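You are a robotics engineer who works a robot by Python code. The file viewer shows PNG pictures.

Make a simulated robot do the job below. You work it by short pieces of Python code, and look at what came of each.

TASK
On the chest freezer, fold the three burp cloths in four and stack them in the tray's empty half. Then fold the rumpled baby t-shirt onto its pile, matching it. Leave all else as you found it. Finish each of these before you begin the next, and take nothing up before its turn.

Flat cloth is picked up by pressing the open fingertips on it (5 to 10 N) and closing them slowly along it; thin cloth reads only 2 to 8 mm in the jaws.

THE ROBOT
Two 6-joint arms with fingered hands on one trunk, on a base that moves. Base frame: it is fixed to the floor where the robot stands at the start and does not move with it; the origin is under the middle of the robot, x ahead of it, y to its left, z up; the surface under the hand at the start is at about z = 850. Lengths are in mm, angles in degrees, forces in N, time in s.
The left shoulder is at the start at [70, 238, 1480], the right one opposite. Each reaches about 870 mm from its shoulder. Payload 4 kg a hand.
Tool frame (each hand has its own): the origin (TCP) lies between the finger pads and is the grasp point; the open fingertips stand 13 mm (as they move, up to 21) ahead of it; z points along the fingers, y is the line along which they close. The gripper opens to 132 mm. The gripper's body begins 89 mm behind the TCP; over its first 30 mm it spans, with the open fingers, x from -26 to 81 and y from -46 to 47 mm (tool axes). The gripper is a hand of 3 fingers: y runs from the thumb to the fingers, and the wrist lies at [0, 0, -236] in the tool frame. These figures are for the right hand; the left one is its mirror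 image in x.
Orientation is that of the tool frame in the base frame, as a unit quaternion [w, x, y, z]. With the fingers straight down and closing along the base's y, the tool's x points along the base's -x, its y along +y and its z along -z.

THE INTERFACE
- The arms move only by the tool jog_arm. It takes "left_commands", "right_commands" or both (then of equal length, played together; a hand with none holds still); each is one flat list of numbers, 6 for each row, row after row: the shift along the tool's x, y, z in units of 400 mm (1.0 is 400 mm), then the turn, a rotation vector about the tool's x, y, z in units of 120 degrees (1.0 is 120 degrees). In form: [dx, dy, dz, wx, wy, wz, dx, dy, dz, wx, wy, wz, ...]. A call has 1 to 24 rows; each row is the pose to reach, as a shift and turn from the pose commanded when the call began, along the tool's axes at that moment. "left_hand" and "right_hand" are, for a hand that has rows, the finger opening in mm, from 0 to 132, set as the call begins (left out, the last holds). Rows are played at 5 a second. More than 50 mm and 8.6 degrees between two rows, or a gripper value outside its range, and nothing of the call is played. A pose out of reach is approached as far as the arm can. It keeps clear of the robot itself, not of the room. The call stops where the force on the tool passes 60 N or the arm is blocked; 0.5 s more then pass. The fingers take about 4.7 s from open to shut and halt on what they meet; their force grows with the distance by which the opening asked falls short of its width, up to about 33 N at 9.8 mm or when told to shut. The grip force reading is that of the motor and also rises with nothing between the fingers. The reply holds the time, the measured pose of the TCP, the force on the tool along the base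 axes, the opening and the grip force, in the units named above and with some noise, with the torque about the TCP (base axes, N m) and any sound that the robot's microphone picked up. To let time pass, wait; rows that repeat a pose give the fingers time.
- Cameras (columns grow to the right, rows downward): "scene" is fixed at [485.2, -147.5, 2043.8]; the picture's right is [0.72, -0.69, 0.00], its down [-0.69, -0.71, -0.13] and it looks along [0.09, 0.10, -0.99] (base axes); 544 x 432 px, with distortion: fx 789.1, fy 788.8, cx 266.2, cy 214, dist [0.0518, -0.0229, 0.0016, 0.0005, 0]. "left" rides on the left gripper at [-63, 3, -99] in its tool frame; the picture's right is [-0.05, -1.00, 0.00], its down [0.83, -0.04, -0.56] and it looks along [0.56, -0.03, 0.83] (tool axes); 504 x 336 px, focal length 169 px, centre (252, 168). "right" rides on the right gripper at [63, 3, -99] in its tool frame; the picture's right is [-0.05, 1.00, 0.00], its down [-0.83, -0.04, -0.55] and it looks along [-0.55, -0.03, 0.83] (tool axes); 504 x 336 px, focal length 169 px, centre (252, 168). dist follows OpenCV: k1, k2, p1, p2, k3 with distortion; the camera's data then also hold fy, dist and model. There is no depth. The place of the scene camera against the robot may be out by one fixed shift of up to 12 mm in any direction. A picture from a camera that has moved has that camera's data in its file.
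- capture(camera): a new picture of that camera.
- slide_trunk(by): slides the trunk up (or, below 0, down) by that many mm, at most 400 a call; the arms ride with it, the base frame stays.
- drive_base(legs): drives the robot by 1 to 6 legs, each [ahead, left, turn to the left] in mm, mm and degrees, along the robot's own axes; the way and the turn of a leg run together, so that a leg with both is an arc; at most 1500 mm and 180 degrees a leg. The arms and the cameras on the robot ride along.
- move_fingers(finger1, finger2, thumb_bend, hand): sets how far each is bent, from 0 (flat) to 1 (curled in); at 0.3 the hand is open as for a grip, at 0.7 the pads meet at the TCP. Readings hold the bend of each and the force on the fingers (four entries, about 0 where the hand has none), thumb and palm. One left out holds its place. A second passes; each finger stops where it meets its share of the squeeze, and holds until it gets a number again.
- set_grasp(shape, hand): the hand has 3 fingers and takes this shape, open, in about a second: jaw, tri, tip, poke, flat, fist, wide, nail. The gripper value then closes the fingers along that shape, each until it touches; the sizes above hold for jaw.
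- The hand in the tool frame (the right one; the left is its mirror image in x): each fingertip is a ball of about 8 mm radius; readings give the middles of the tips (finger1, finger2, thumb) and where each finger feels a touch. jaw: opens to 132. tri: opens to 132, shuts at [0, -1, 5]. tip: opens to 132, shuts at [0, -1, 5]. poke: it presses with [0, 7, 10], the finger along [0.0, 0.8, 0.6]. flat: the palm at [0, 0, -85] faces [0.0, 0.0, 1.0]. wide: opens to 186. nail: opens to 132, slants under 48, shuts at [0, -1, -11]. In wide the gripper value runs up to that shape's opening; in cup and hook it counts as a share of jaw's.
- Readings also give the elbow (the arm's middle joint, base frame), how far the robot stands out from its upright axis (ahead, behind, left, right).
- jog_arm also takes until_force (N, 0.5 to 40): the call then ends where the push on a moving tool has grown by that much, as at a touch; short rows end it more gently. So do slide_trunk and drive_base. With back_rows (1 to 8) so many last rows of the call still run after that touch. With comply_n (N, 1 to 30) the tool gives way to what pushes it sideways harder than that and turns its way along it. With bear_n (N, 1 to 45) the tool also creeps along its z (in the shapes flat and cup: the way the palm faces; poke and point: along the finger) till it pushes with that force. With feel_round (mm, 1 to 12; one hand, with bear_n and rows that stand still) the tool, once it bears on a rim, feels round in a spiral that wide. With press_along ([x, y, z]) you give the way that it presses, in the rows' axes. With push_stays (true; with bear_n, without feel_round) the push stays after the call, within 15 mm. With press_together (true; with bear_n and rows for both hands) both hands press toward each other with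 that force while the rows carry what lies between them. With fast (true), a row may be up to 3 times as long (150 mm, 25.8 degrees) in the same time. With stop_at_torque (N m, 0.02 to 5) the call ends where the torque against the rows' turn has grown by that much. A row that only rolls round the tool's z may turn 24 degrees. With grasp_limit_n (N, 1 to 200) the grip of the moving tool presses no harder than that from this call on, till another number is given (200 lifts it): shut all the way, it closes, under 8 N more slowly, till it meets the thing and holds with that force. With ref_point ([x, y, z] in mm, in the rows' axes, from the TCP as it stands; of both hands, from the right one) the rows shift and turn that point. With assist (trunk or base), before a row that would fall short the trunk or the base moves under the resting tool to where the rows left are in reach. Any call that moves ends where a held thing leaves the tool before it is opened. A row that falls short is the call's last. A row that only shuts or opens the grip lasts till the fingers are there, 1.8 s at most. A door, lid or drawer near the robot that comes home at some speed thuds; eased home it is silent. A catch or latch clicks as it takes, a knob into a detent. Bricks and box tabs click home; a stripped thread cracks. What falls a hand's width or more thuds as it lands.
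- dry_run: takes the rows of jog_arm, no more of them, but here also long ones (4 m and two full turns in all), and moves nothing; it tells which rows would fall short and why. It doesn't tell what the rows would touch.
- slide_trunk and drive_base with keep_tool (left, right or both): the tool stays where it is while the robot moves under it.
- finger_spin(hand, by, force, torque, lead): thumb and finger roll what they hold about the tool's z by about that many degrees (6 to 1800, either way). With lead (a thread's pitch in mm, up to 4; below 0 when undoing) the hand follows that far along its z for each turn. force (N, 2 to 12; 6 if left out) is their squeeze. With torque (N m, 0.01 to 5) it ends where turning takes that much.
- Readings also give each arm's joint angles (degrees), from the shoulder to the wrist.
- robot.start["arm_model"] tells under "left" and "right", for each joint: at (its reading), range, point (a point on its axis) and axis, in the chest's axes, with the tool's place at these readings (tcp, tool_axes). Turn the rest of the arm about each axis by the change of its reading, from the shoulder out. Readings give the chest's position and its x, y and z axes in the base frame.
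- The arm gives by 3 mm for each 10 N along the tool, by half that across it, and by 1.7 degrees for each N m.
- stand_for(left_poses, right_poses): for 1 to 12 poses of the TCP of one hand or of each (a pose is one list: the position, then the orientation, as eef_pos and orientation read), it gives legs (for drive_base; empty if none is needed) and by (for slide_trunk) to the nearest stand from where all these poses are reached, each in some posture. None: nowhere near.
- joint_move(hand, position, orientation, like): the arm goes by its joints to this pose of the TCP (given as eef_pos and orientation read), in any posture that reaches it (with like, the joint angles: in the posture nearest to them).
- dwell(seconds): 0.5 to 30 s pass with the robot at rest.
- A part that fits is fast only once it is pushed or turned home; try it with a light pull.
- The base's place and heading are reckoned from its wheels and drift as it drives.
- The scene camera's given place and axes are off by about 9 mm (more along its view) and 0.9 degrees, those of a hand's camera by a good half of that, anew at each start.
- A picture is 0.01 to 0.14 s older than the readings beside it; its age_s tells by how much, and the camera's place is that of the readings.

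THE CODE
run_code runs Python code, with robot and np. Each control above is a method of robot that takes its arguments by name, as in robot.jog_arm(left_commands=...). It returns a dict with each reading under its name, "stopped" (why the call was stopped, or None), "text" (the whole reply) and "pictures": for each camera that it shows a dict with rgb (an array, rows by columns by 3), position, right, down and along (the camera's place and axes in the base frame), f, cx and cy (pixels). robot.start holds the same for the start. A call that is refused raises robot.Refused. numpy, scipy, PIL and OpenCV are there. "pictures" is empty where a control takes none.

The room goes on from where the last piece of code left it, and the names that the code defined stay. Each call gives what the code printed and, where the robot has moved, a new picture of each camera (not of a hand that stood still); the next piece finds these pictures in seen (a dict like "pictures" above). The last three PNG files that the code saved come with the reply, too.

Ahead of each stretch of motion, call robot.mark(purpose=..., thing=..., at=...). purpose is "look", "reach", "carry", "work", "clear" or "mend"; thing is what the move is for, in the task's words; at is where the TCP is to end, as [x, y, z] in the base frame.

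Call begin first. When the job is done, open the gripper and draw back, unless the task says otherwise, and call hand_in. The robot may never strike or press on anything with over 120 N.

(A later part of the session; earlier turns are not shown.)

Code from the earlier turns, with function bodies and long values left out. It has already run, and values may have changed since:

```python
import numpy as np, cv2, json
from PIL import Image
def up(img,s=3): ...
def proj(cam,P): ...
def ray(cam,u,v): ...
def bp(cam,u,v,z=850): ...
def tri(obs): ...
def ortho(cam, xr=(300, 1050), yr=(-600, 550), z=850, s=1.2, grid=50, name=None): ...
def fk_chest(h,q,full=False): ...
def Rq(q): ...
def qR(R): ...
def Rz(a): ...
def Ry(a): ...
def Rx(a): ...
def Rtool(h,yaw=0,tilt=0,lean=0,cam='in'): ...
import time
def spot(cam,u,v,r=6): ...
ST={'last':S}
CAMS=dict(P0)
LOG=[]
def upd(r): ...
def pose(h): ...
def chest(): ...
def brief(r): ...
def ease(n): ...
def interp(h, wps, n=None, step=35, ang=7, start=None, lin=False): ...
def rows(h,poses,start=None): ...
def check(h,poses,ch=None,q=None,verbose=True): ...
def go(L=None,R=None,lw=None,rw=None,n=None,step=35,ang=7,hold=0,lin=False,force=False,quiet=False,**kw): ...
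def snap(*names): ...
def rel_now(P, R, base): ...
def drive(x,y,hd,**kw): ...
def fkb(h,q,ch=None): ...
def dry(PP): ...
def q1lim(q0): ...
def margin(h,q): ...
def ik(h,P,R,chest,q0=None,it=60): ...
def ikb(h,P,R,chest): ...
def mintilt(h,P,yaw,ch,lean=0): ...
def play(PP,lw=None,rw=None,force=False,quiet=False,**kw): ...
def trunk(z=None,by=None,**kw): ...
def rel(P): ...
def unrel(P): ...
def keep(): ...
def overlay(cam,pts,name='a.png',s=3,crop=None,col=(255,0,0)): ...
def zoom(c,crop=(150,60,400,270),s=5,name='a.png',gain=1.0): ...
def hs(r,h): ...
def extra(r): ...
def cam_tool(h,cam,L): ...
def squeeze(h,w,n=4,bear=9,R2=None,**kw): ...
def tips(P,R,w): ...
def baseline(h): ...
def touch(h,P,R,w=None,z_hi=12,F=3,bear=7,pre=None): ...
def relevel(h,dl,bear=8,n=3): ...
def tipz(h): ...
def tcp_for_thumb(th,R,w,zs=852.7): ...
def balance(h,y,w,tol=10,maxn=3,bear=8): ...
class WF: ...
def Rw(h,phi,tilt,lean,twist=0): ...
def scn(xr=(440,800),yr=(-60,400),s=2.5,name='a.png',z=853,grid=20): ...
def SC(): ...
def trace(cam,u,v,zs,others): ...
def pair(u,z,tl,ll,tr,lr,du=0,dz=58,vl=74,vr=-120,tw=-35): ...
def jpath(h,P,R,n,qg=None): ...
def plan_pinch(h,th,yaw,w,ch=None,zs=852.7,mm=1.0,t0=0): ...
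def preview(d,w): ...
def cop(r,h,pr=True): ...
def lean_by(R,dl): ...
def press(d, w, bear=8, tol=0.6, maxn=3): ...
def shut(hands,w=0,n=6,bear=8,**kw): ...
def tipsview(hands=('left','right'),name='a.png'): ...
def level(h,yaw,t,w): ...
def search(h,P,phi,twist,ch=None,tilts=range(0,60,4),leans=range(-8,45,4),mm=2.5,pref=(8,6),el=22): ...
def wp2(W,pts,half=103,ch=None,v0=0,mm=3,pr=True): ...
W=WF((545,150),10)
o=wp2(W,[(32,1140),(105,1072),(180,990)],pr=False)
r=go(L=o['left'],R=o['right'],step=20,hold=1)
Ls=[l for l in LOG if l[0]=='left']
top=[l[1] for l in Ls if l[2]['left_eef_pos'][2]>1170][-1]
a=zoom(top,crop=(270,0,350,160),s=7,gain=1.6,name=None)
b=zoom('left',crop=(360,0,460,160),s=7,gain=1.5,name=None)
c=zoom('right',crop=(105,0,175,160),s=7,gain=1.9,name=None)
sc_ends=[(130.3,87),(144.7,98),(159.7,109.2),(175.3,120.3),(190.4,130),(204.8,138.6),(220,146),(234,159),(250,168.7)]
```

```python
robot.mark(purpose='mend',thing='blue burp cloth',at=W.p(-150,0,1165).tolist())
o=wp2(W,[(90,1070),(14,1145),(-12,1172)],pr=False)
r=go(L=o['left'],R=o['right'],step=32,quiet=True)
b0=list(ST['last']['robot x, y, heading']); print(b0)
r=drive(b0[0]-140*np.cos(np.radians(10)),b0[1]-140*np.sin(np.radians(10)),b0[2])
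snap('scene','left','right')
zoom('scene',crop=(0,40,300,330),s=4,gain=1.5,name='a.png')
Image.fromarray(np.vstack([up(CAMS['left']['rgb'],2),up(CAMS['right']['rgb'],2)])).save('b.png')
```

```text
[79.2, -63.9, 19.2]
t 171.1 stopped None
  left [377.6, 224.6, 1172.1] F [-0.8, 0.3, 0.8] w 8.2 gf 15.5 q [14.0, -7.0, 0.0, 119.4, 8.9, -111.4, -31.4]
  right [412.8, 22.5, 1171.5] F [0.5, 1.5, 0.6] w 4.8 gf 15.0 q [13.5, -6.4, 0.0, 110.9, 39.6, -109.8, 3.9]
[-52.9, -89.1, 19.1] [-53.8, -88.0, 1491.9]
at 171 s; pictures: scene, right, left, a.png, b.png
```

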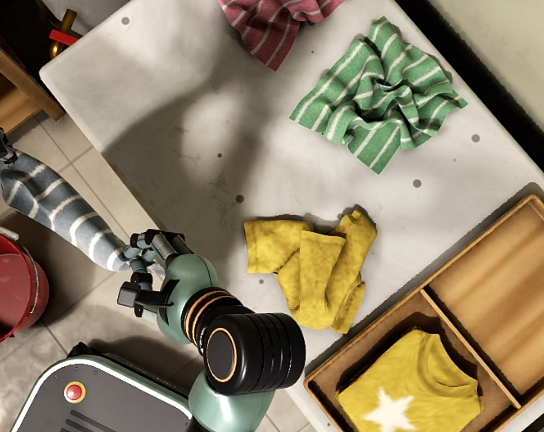

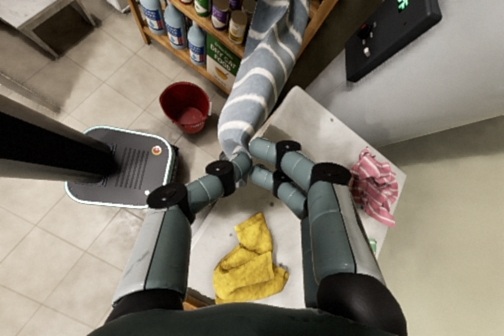

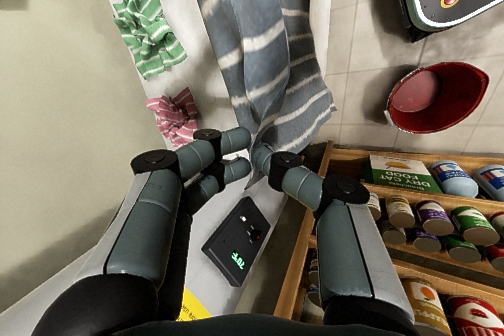

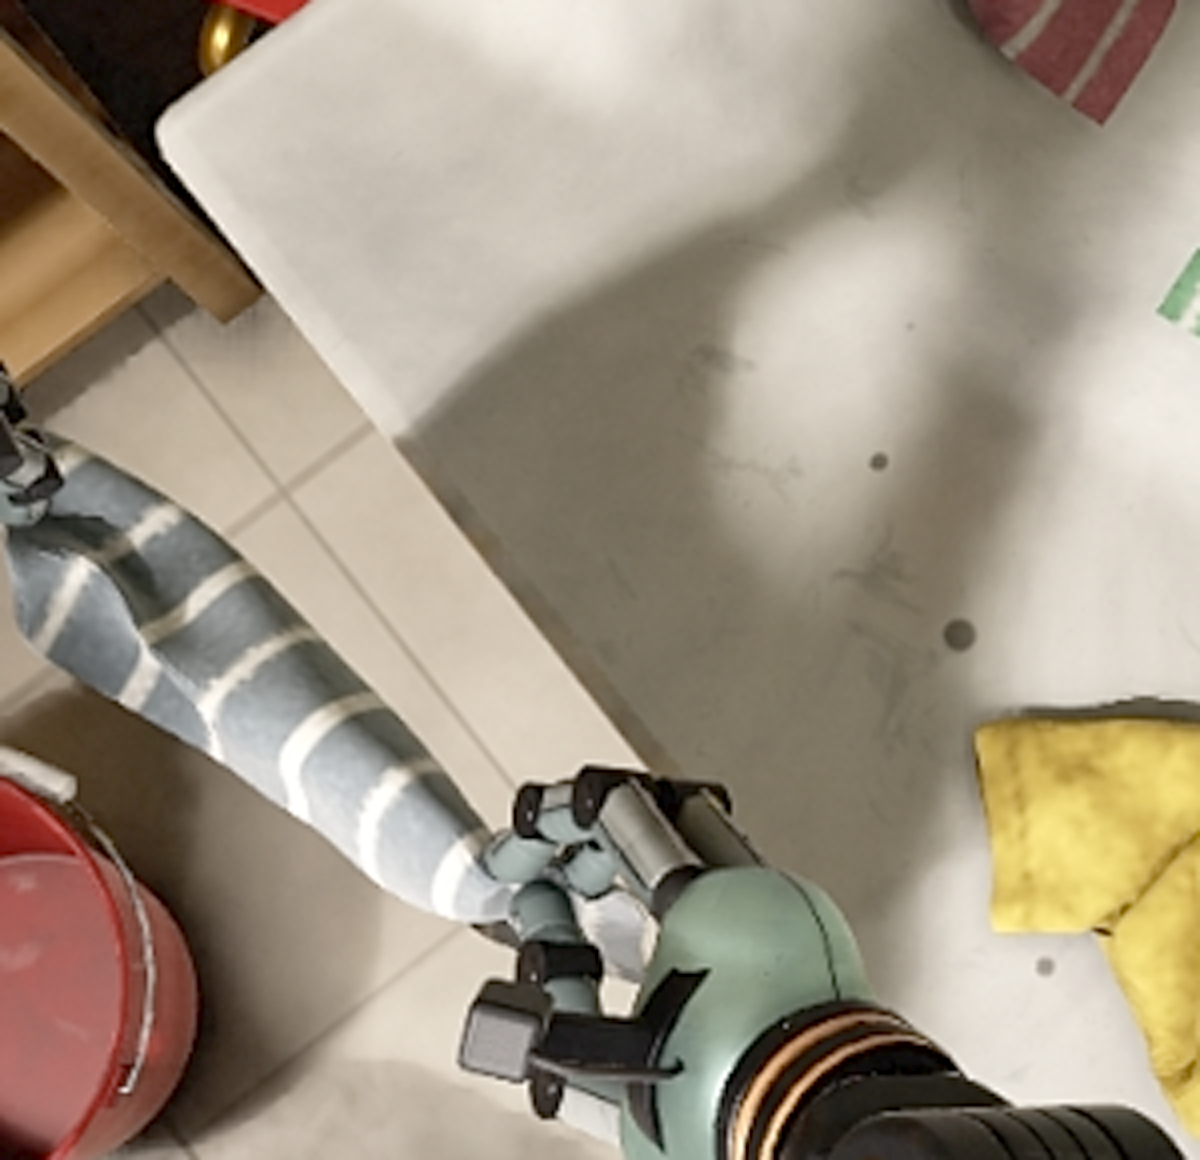

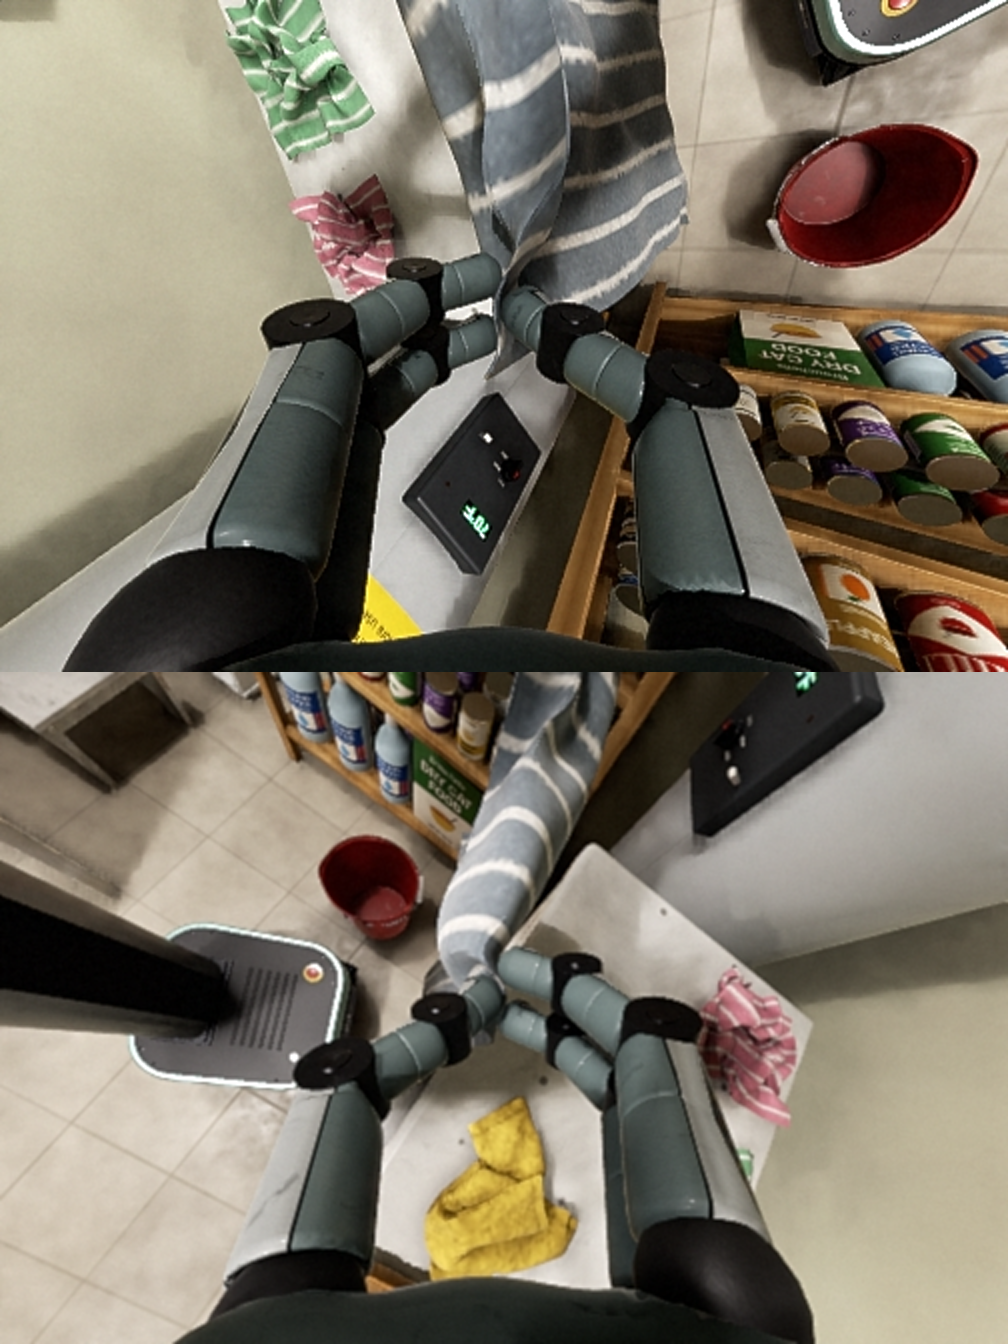

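```python
ims=[]
for i in range(4):
    snap('left'); ims.append(zoom('left',crop=(260,0,370,170),s=4,gain=1.4,name=None)); time.sleep(0.25)
Image.fromarray(np.hstack(ims)).save('a.png')
for z in (820,853,880,900,920,940): print(z,W.inv(bp(CAMS['left'],343,112,z)).round())
print(W.inv(pose('left')[0]))
```

```text
820 [-187.  161.  820.]
853 [-189.  154.  853.]
880 [-191.  148.  880.]
900 [-192.  144.  900.]
920 [-194.  140.  920.]
940 [-195.  136.  940.]
[-151.9026638   102.53536332 1172.1       ]
at 175 s; pictures: a.png
```

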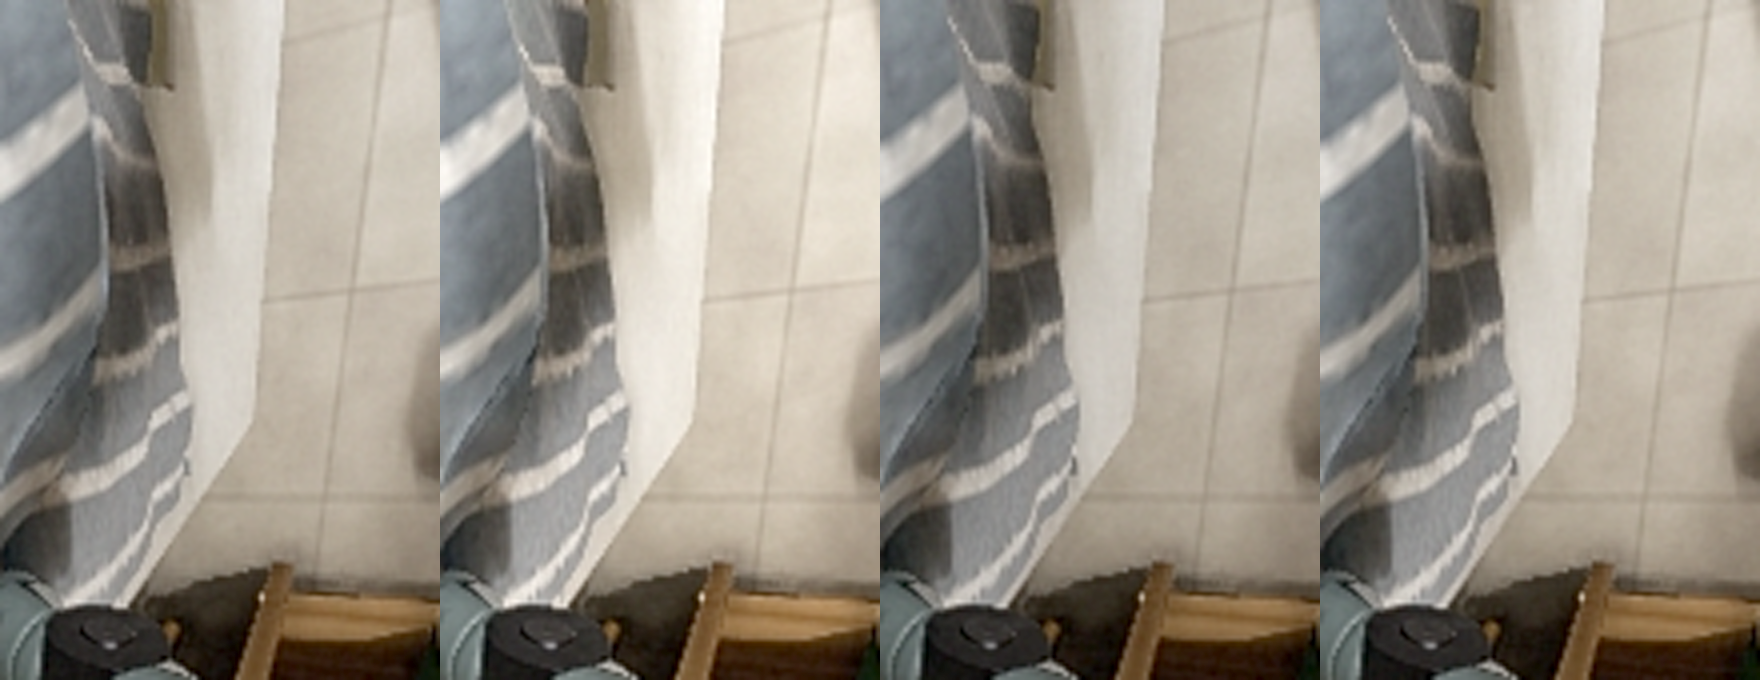

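```python
b1=list(ST['last']['robot x, y, heading'])
robot.mark(purpose='work',thing='blue burp cloth',at=W.p(175,0,990).tolist())
r=drive(b1[0]-32,b1[1]-6,b1[2])
trunk(1402)
r=drive(72,-66,19.2)
snap('scene'); zoom('scene',crop=(0,0,330,300),s=3,gain=1.5,name='c.png')
print(W.inv(pose('left')[0]),W.inv(pose('right')[0]))
o=wp2(W,[(85,1075),(175,990)],pr=True)
r=go(L=o['left'],R=o['right'],step=20,hold=1); hs(r,'left');hs(r,'right')
snap('scene','left','right')
scn()
Image.fromarray(np.vstack([up(CAMS['left']['rgb'],2),up(CAMS['right']['rgb'],2)])).save('b.png')
```

```text
t 176.8 stopped None
  left [342.9, 217.5, 1173.5] F [-0.5, 0.8, -0.5] w 8.2 gf 15.0 q [13.8, -7.0, 0.0, 119.7, 8.9, -111.5, -31.5]
  right [378.1, 15.4, 1172.7] F [0.5, 1.3, 0.7] w 4.8 gf 14.9 q [13.3, -6.4, 0.0, 111.2, 39.6, -109.9, 4.0]
[-89.6, -95.5, 19.3] [-88.2, -94.9, 1491.9]
chest [-83.8, -94.1, 1402.1] None
t 180.8 stopped None
  left [505.3, 244.7, 1082.0] F [0.3, 0.3, 0.0] w 8.2 gf 15.0 q [13.8, -7.1, 0.0, 119.7, 8.8, -111.5, -31.5]
  right [539.9, 42.3, 1081.2] F [0.4, 1.2, 0.9] w 4.8 gf 14.8 q [13.3, -6.4, 0.0, 111.3, 39.6, -110.0, 4.0]
[68.8, -68.5, 19.3] [74.5, -66.6, 1402.2]
[ -22.65238537  100.15512686 1082.        ] [ -23.72442828 -105.17818929 1081.2       ]
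left (85, 1075) (8, 8, 4.1); right (85, 1075) (24, 0, 3.2); 
left (175, 990) (8, 12, 12.3); right (175, 990) (8, 4, 6.7); 
NOTE ["left joints allow a turn about the tool's z of: [140.0, -200.0]", "right joints allow a turn about the tool's z of: [170.0, -160.0]"]
t 184.9 stopped None
  left [699.4, 282.3, 989.8] F [-0.4, -0.1, -0.1] w 8.0 gf 14.7 q [54.9, -7.1, 0.0, 36.3, 4.9, -79.7, -30.2]
  right [735.1, 79.2, 989.8] F [0.2, 0.1, 0.5] w 4.8 gf 15.3 q [53.2, -12.7, 0.0, 39.1, -1.5, -86.3, -6.4]
left [699.4, 282.3, 989.8] F [-0.4, -0.1, -0.1] w 8.0 gf 14.7 ff [0.0, 0.0, 0.0, 0.0, 0.1, 0.1] tips [[-12.2, 9.0, 4.2], [11.4, 8.1, 3.7], [-0.5, -8.1, 2.1]] touch None
right [735.1, 79.2, 989.8] F [0.2, 0.1, 0.5] w 4.8 gf 15.3 ff [0.0, 0.0, 0.1, 0.0, 0.1, 0.1] tips [[12.1, 7.7, 4.6], [-11.8, 6.5, 3.7], [0.2, -6.6, 1.7]] touch None
at 185 s; pictures: scene, right, left, c.png, a.png, b.png
```

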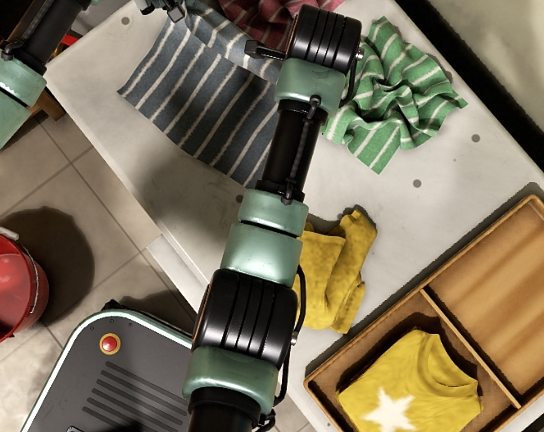

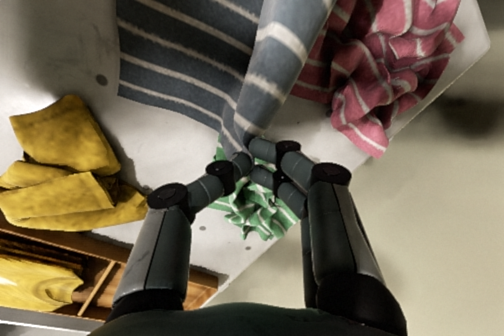

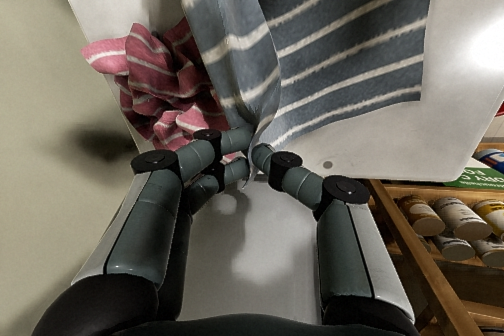

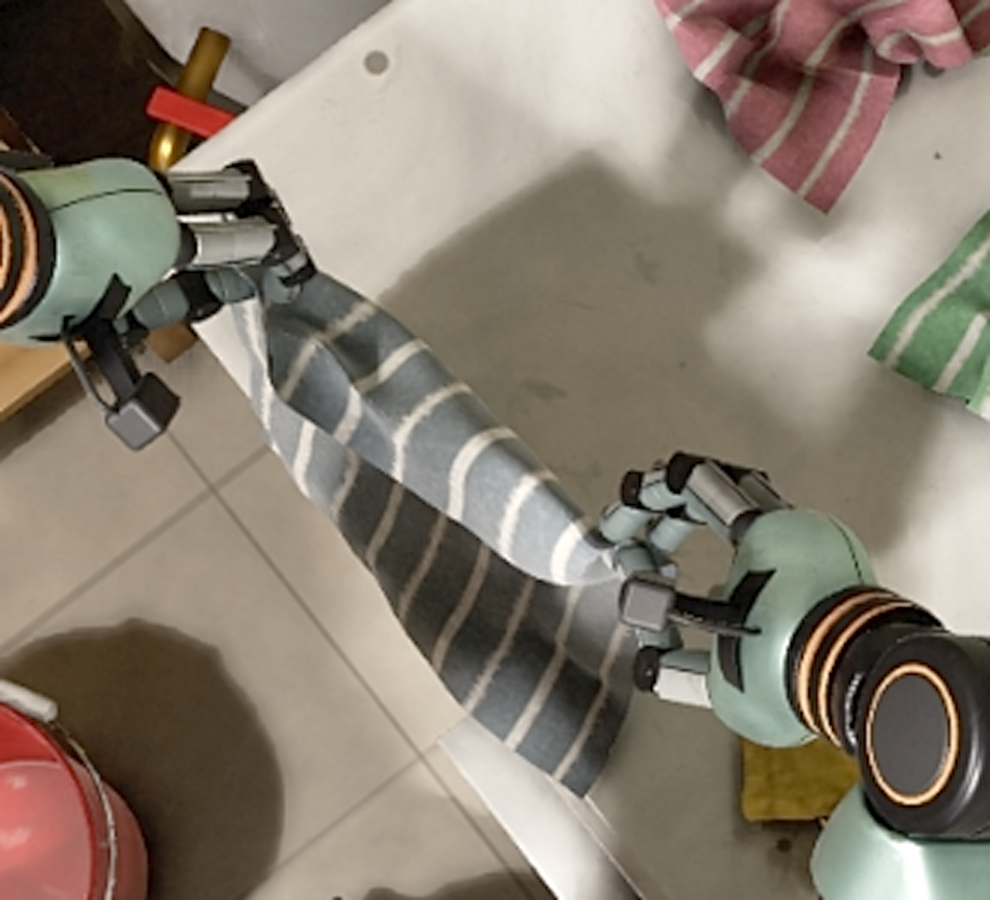

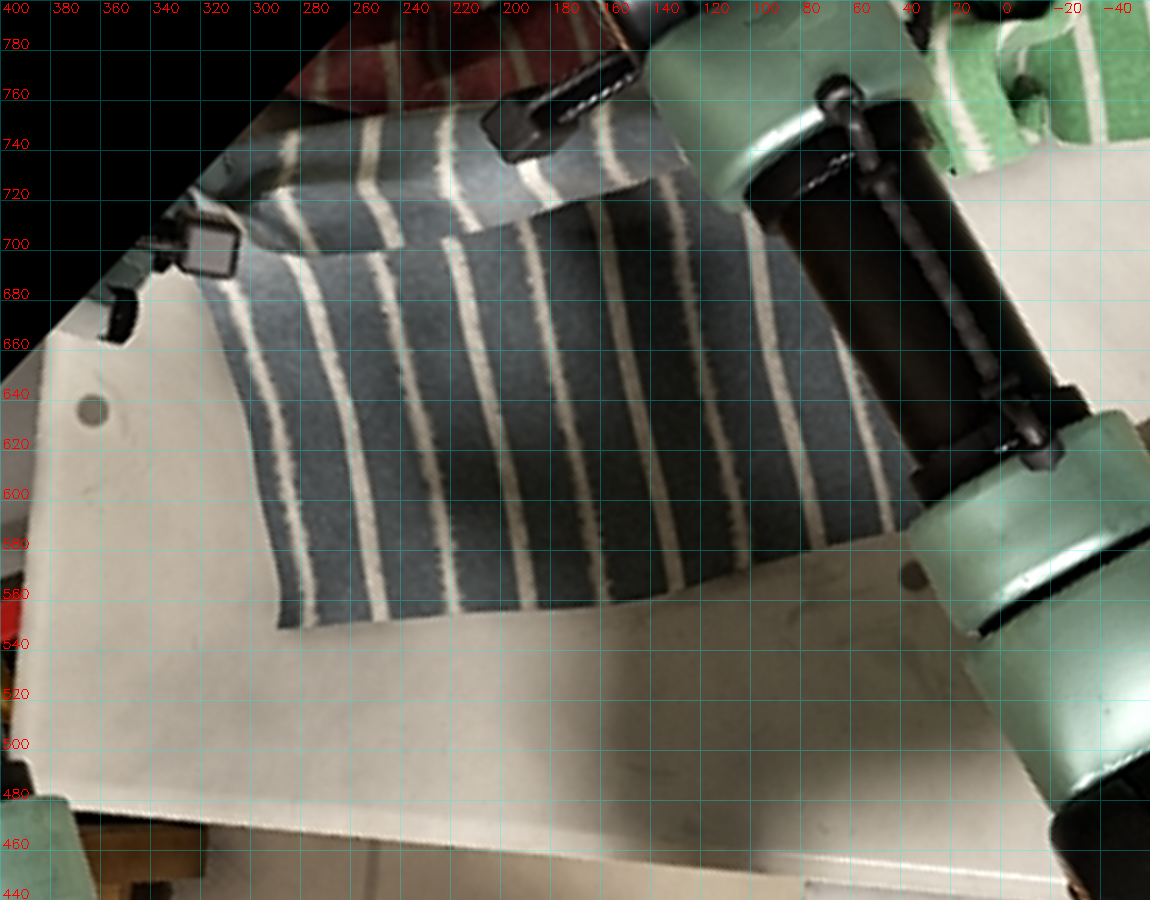

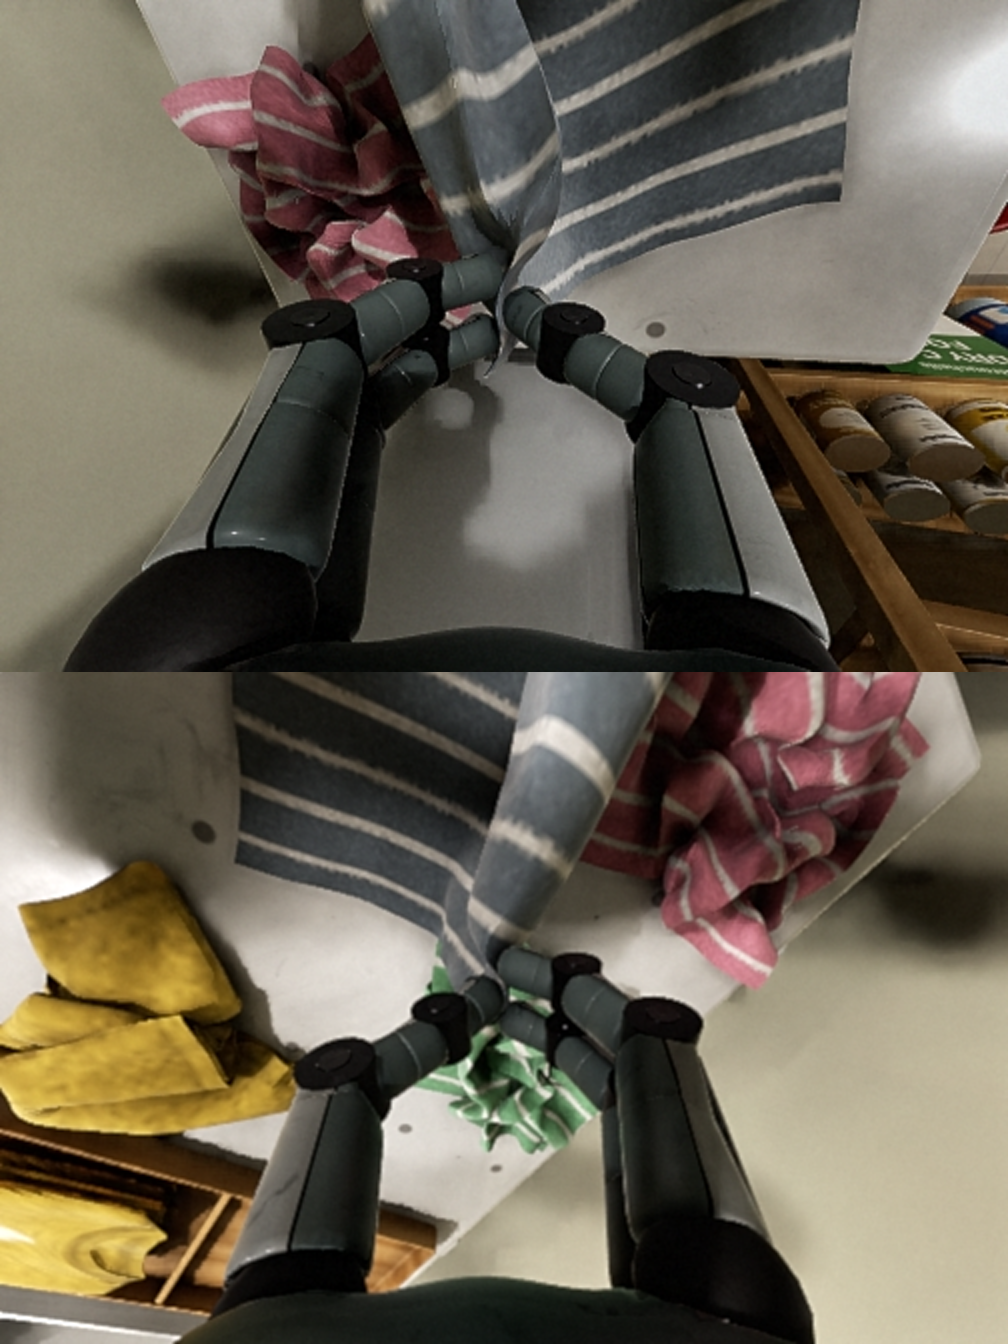

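```python
cl=bp(CAMS['left'],419.5,100.5,853); cr=bp(CAMS['right'],118,95.5,853); print(W.inv(cl),W.inv(cr))
robot.mark(purpose='work',thing='blue burp cloth',at=W.p(88,2,895).tolist())
o=wp2(W,[(184,958),(135,935),(84,900)],v0=2)
r=go(L=o['left'],R=o['right'],step=16,hold=1); hs(r,'left');hs(r,'right')
snap('scene','left','right')
scn()
Image.fromarray(np.vstack([up(CAMS['left']['rgb'],2),up(CAMS['right']['rgb'],2)])).save('b.png')
```

```text
[ 21.37508396 139.95430553 853.        ] [  24.81489758 -125.71057844  853.        ]
left (184, 958) (8, 16, 12.5); right (184, 958) (8, 8, 6.3); 
left (135, 935) (8, 8, 11.1); right (135, 935) (12, 4, 3.1); 
left (84, 900) (8, 4, 8.5); right (84, 900) (8, -8, 3.1); 
NOTE ["left joints allow a turn about the tool's z of: [140.0, -200.0]", "right joints allow a turn about the tool's z of: [170.0, -160.0]"]
t 188.4 stopped None
  left [609.7, 268.1, 899.8] F [-0.3, -0.1, 0.1] w 8.2 gf 14.8 q [38.5, -6.6, 0.0, 50.2, 3.1, -85.5, -30.4]
  right [645.1, 66.0, 900.4] F [0.2, 0.4, 0.6] w 4.8 gf 14.8 q [43.3, -13.6, 0.0, 39.9, 0.3, -88.8, -5.3]
left [609.7, 268.1, 899.8] F [-0.3, -0.1, 0.1] w 8.2 gf 14.8 ff [0.0, 0.0, 0.1, 0.0, 0.0, 0.0] tips [[-12.2, 9.0, 4.2], [11.4, 8.1, 3.7], [-0.5, -8.1, 2.1]] touch None
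right [645.1, 66.0, 900.4] F [0.2, 0.4, 0.6] w 4.8 gf 14.8 ff [0.0, 0.0, 0.1, 0.0, 0.1, 0.1] tips [[12.1, 7.7, 4.6], [-11.8, 6.5, 3.7], [0.2, -6.6, 1.7]] touch None
at 188 s; pictures: scene, right, left, a.png, b.png
```

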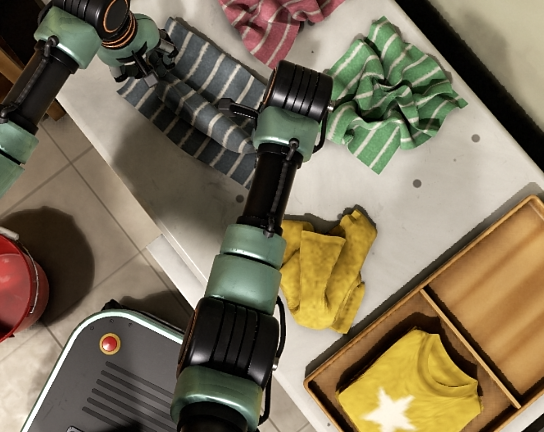

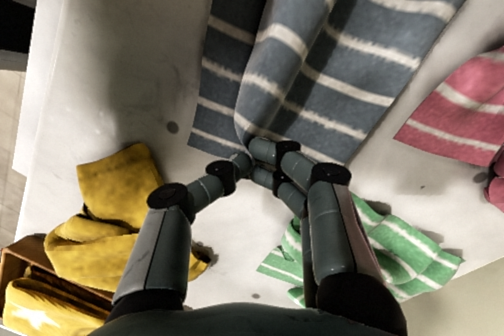

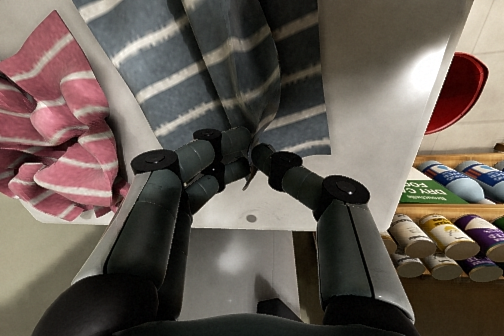

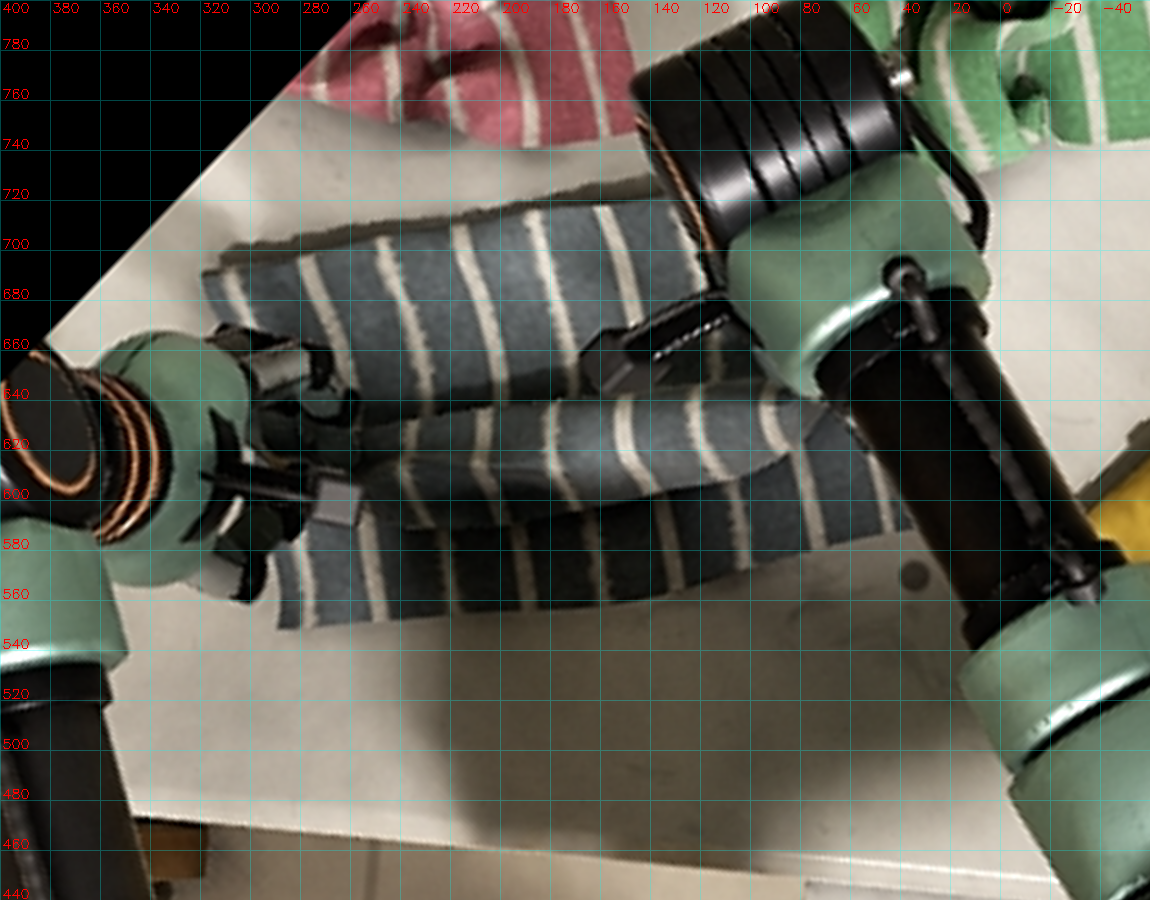

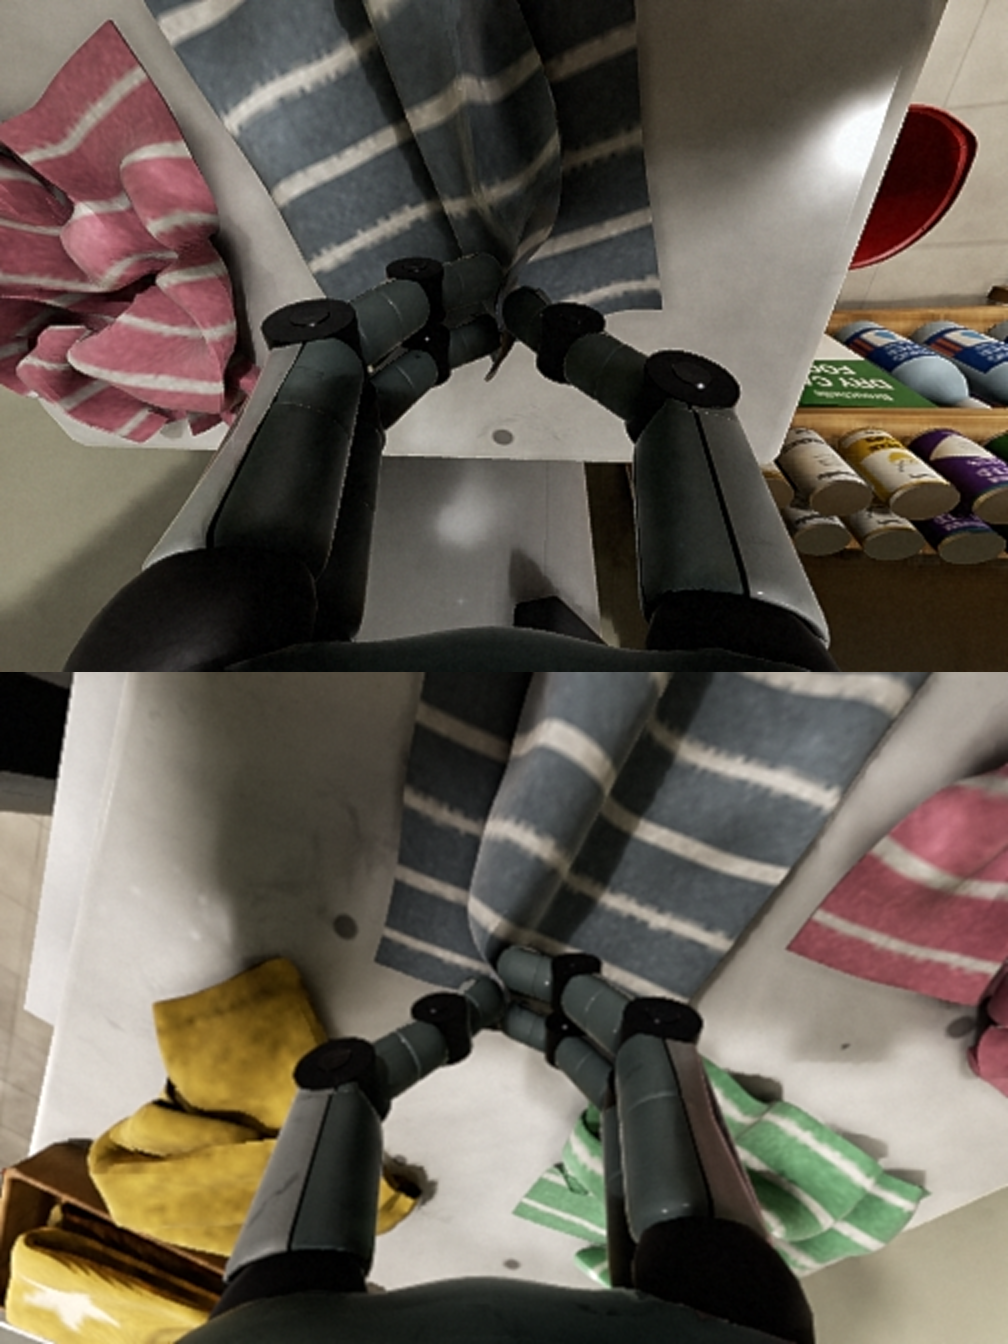

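```python
snap('scene','left','right')
print(hs(ST['last'],'left')); print(hs(ST['last'],'right'))
scn((420,980),(-150,420),1.6,'a.png')
zoom(CAMS['left'],None,2,'b.png') if False else None
from PIL import Image
Image.fromarray(CAMS['left']['rgb']).resize((1008,672),Image.LANCZOS).save('b.png')
Image.fromarray(CAMS['right']['rgb']).resize((1008,672),Image.LANCZOS).save('c.png')
```

```text
left [609.7, 268.1, 899.8] F [-0.3, -0.1, 0.1] w 8.2 gf 14.8 ff [0.0, 0.0, 0.1, 0.0, 0.0, 0.0] tips [[-12.2, 9.0, 4.2], [11.4, 8.1, 3.7], [-0.5, -8.1, 2.1]] touch [None, None, [5.2, -31.8, 14.6]]
None
right [645.1, 66.0, 900.4] F [0.2, 0.4, 0.6] w 4.8 gf 14.8 ff [0.0, 0.0, 0.1, 0.0, 0.1, 0.1] tips [[12.1, 7.7, 4.6], [-11.8, 6.5, 3.7], [0.2, -6.6, 1.7]] touch [None, [-16.1, 6.2, 11.2], None]
None
at 188 s; pictures: a.png, b.png, c.png
```

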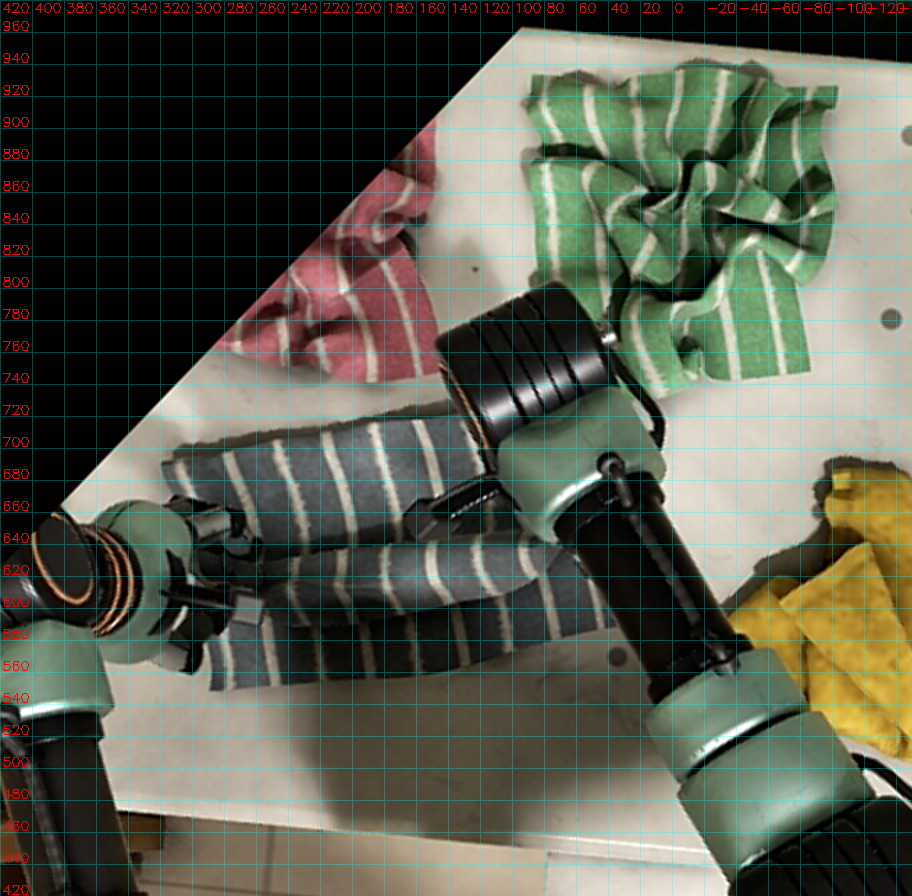

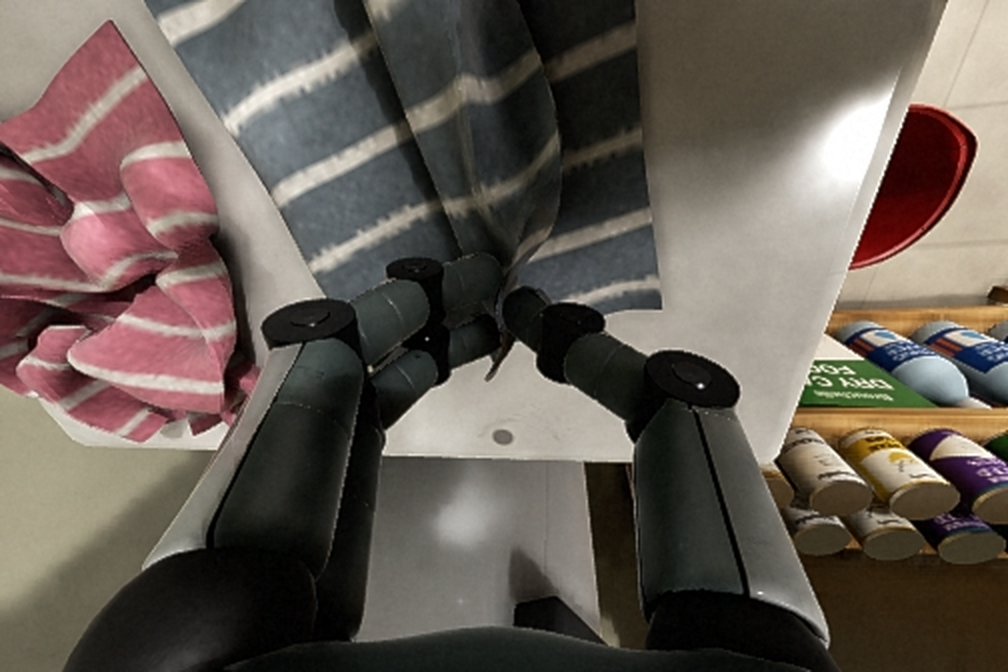

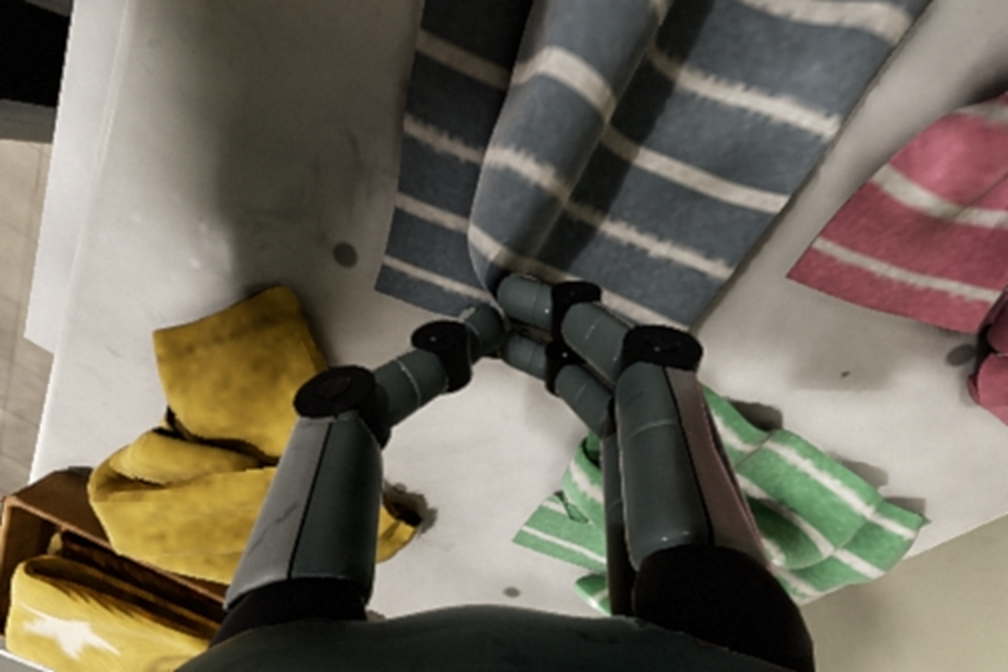

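```python
def zg(c,crop,s,name=None,gain=1.5,step=20):
    im=zoom(c,crop,s,None,gain).copy(); ov=im.copy()
    for x in range(int(np.ceil(crop[0]/step))*step,crop[2],step):
        X=int((x-crop[0]+.5)*s); cv2.line(ov,(X,0),(X,im.shape[0]),(0,255,255),1)
    for y in range(int(np.ceil(crop[1]/step))*step,crop[3],step):
        Y=int((y-crop[1]+.5)*s); cv2.line(ov,(0,Y),(im.shape[1],Y),(0,255,255),1)
    im=cv2.addWeighted(im,0.8,ov,0.2,0)
    for x in range(int(np.ceil(crop[0]/step))*step,crop[2],step): cv2.putText(im,str(x),(int((x-crop[0]+.5)*s)+2,12),0,0.45,(255,0,0),1)
    for y in range(int(np.ceil(crop[1]/step))*step,crop[3],step): cv2.putText(im,str(y),(2,int((y-crop[1]+.5)*s)-2),0,0.45,(255,0,0),1)
    if name: Image.fromarray(im).save(name)
    return im
zg('left',(160,0,360,180),5,'a.png',1.8); zg('right',(160,0,360,180),5,'b.png',1.6)
print(proj(SC(),np.array([600,150,860.])))
zg('scene',(20,20,220,200),5,'c.png',1.6);
```

```text
[201.43925911 130.48055359]
at 188 s; pictures: a.png, b.png, c.png
```

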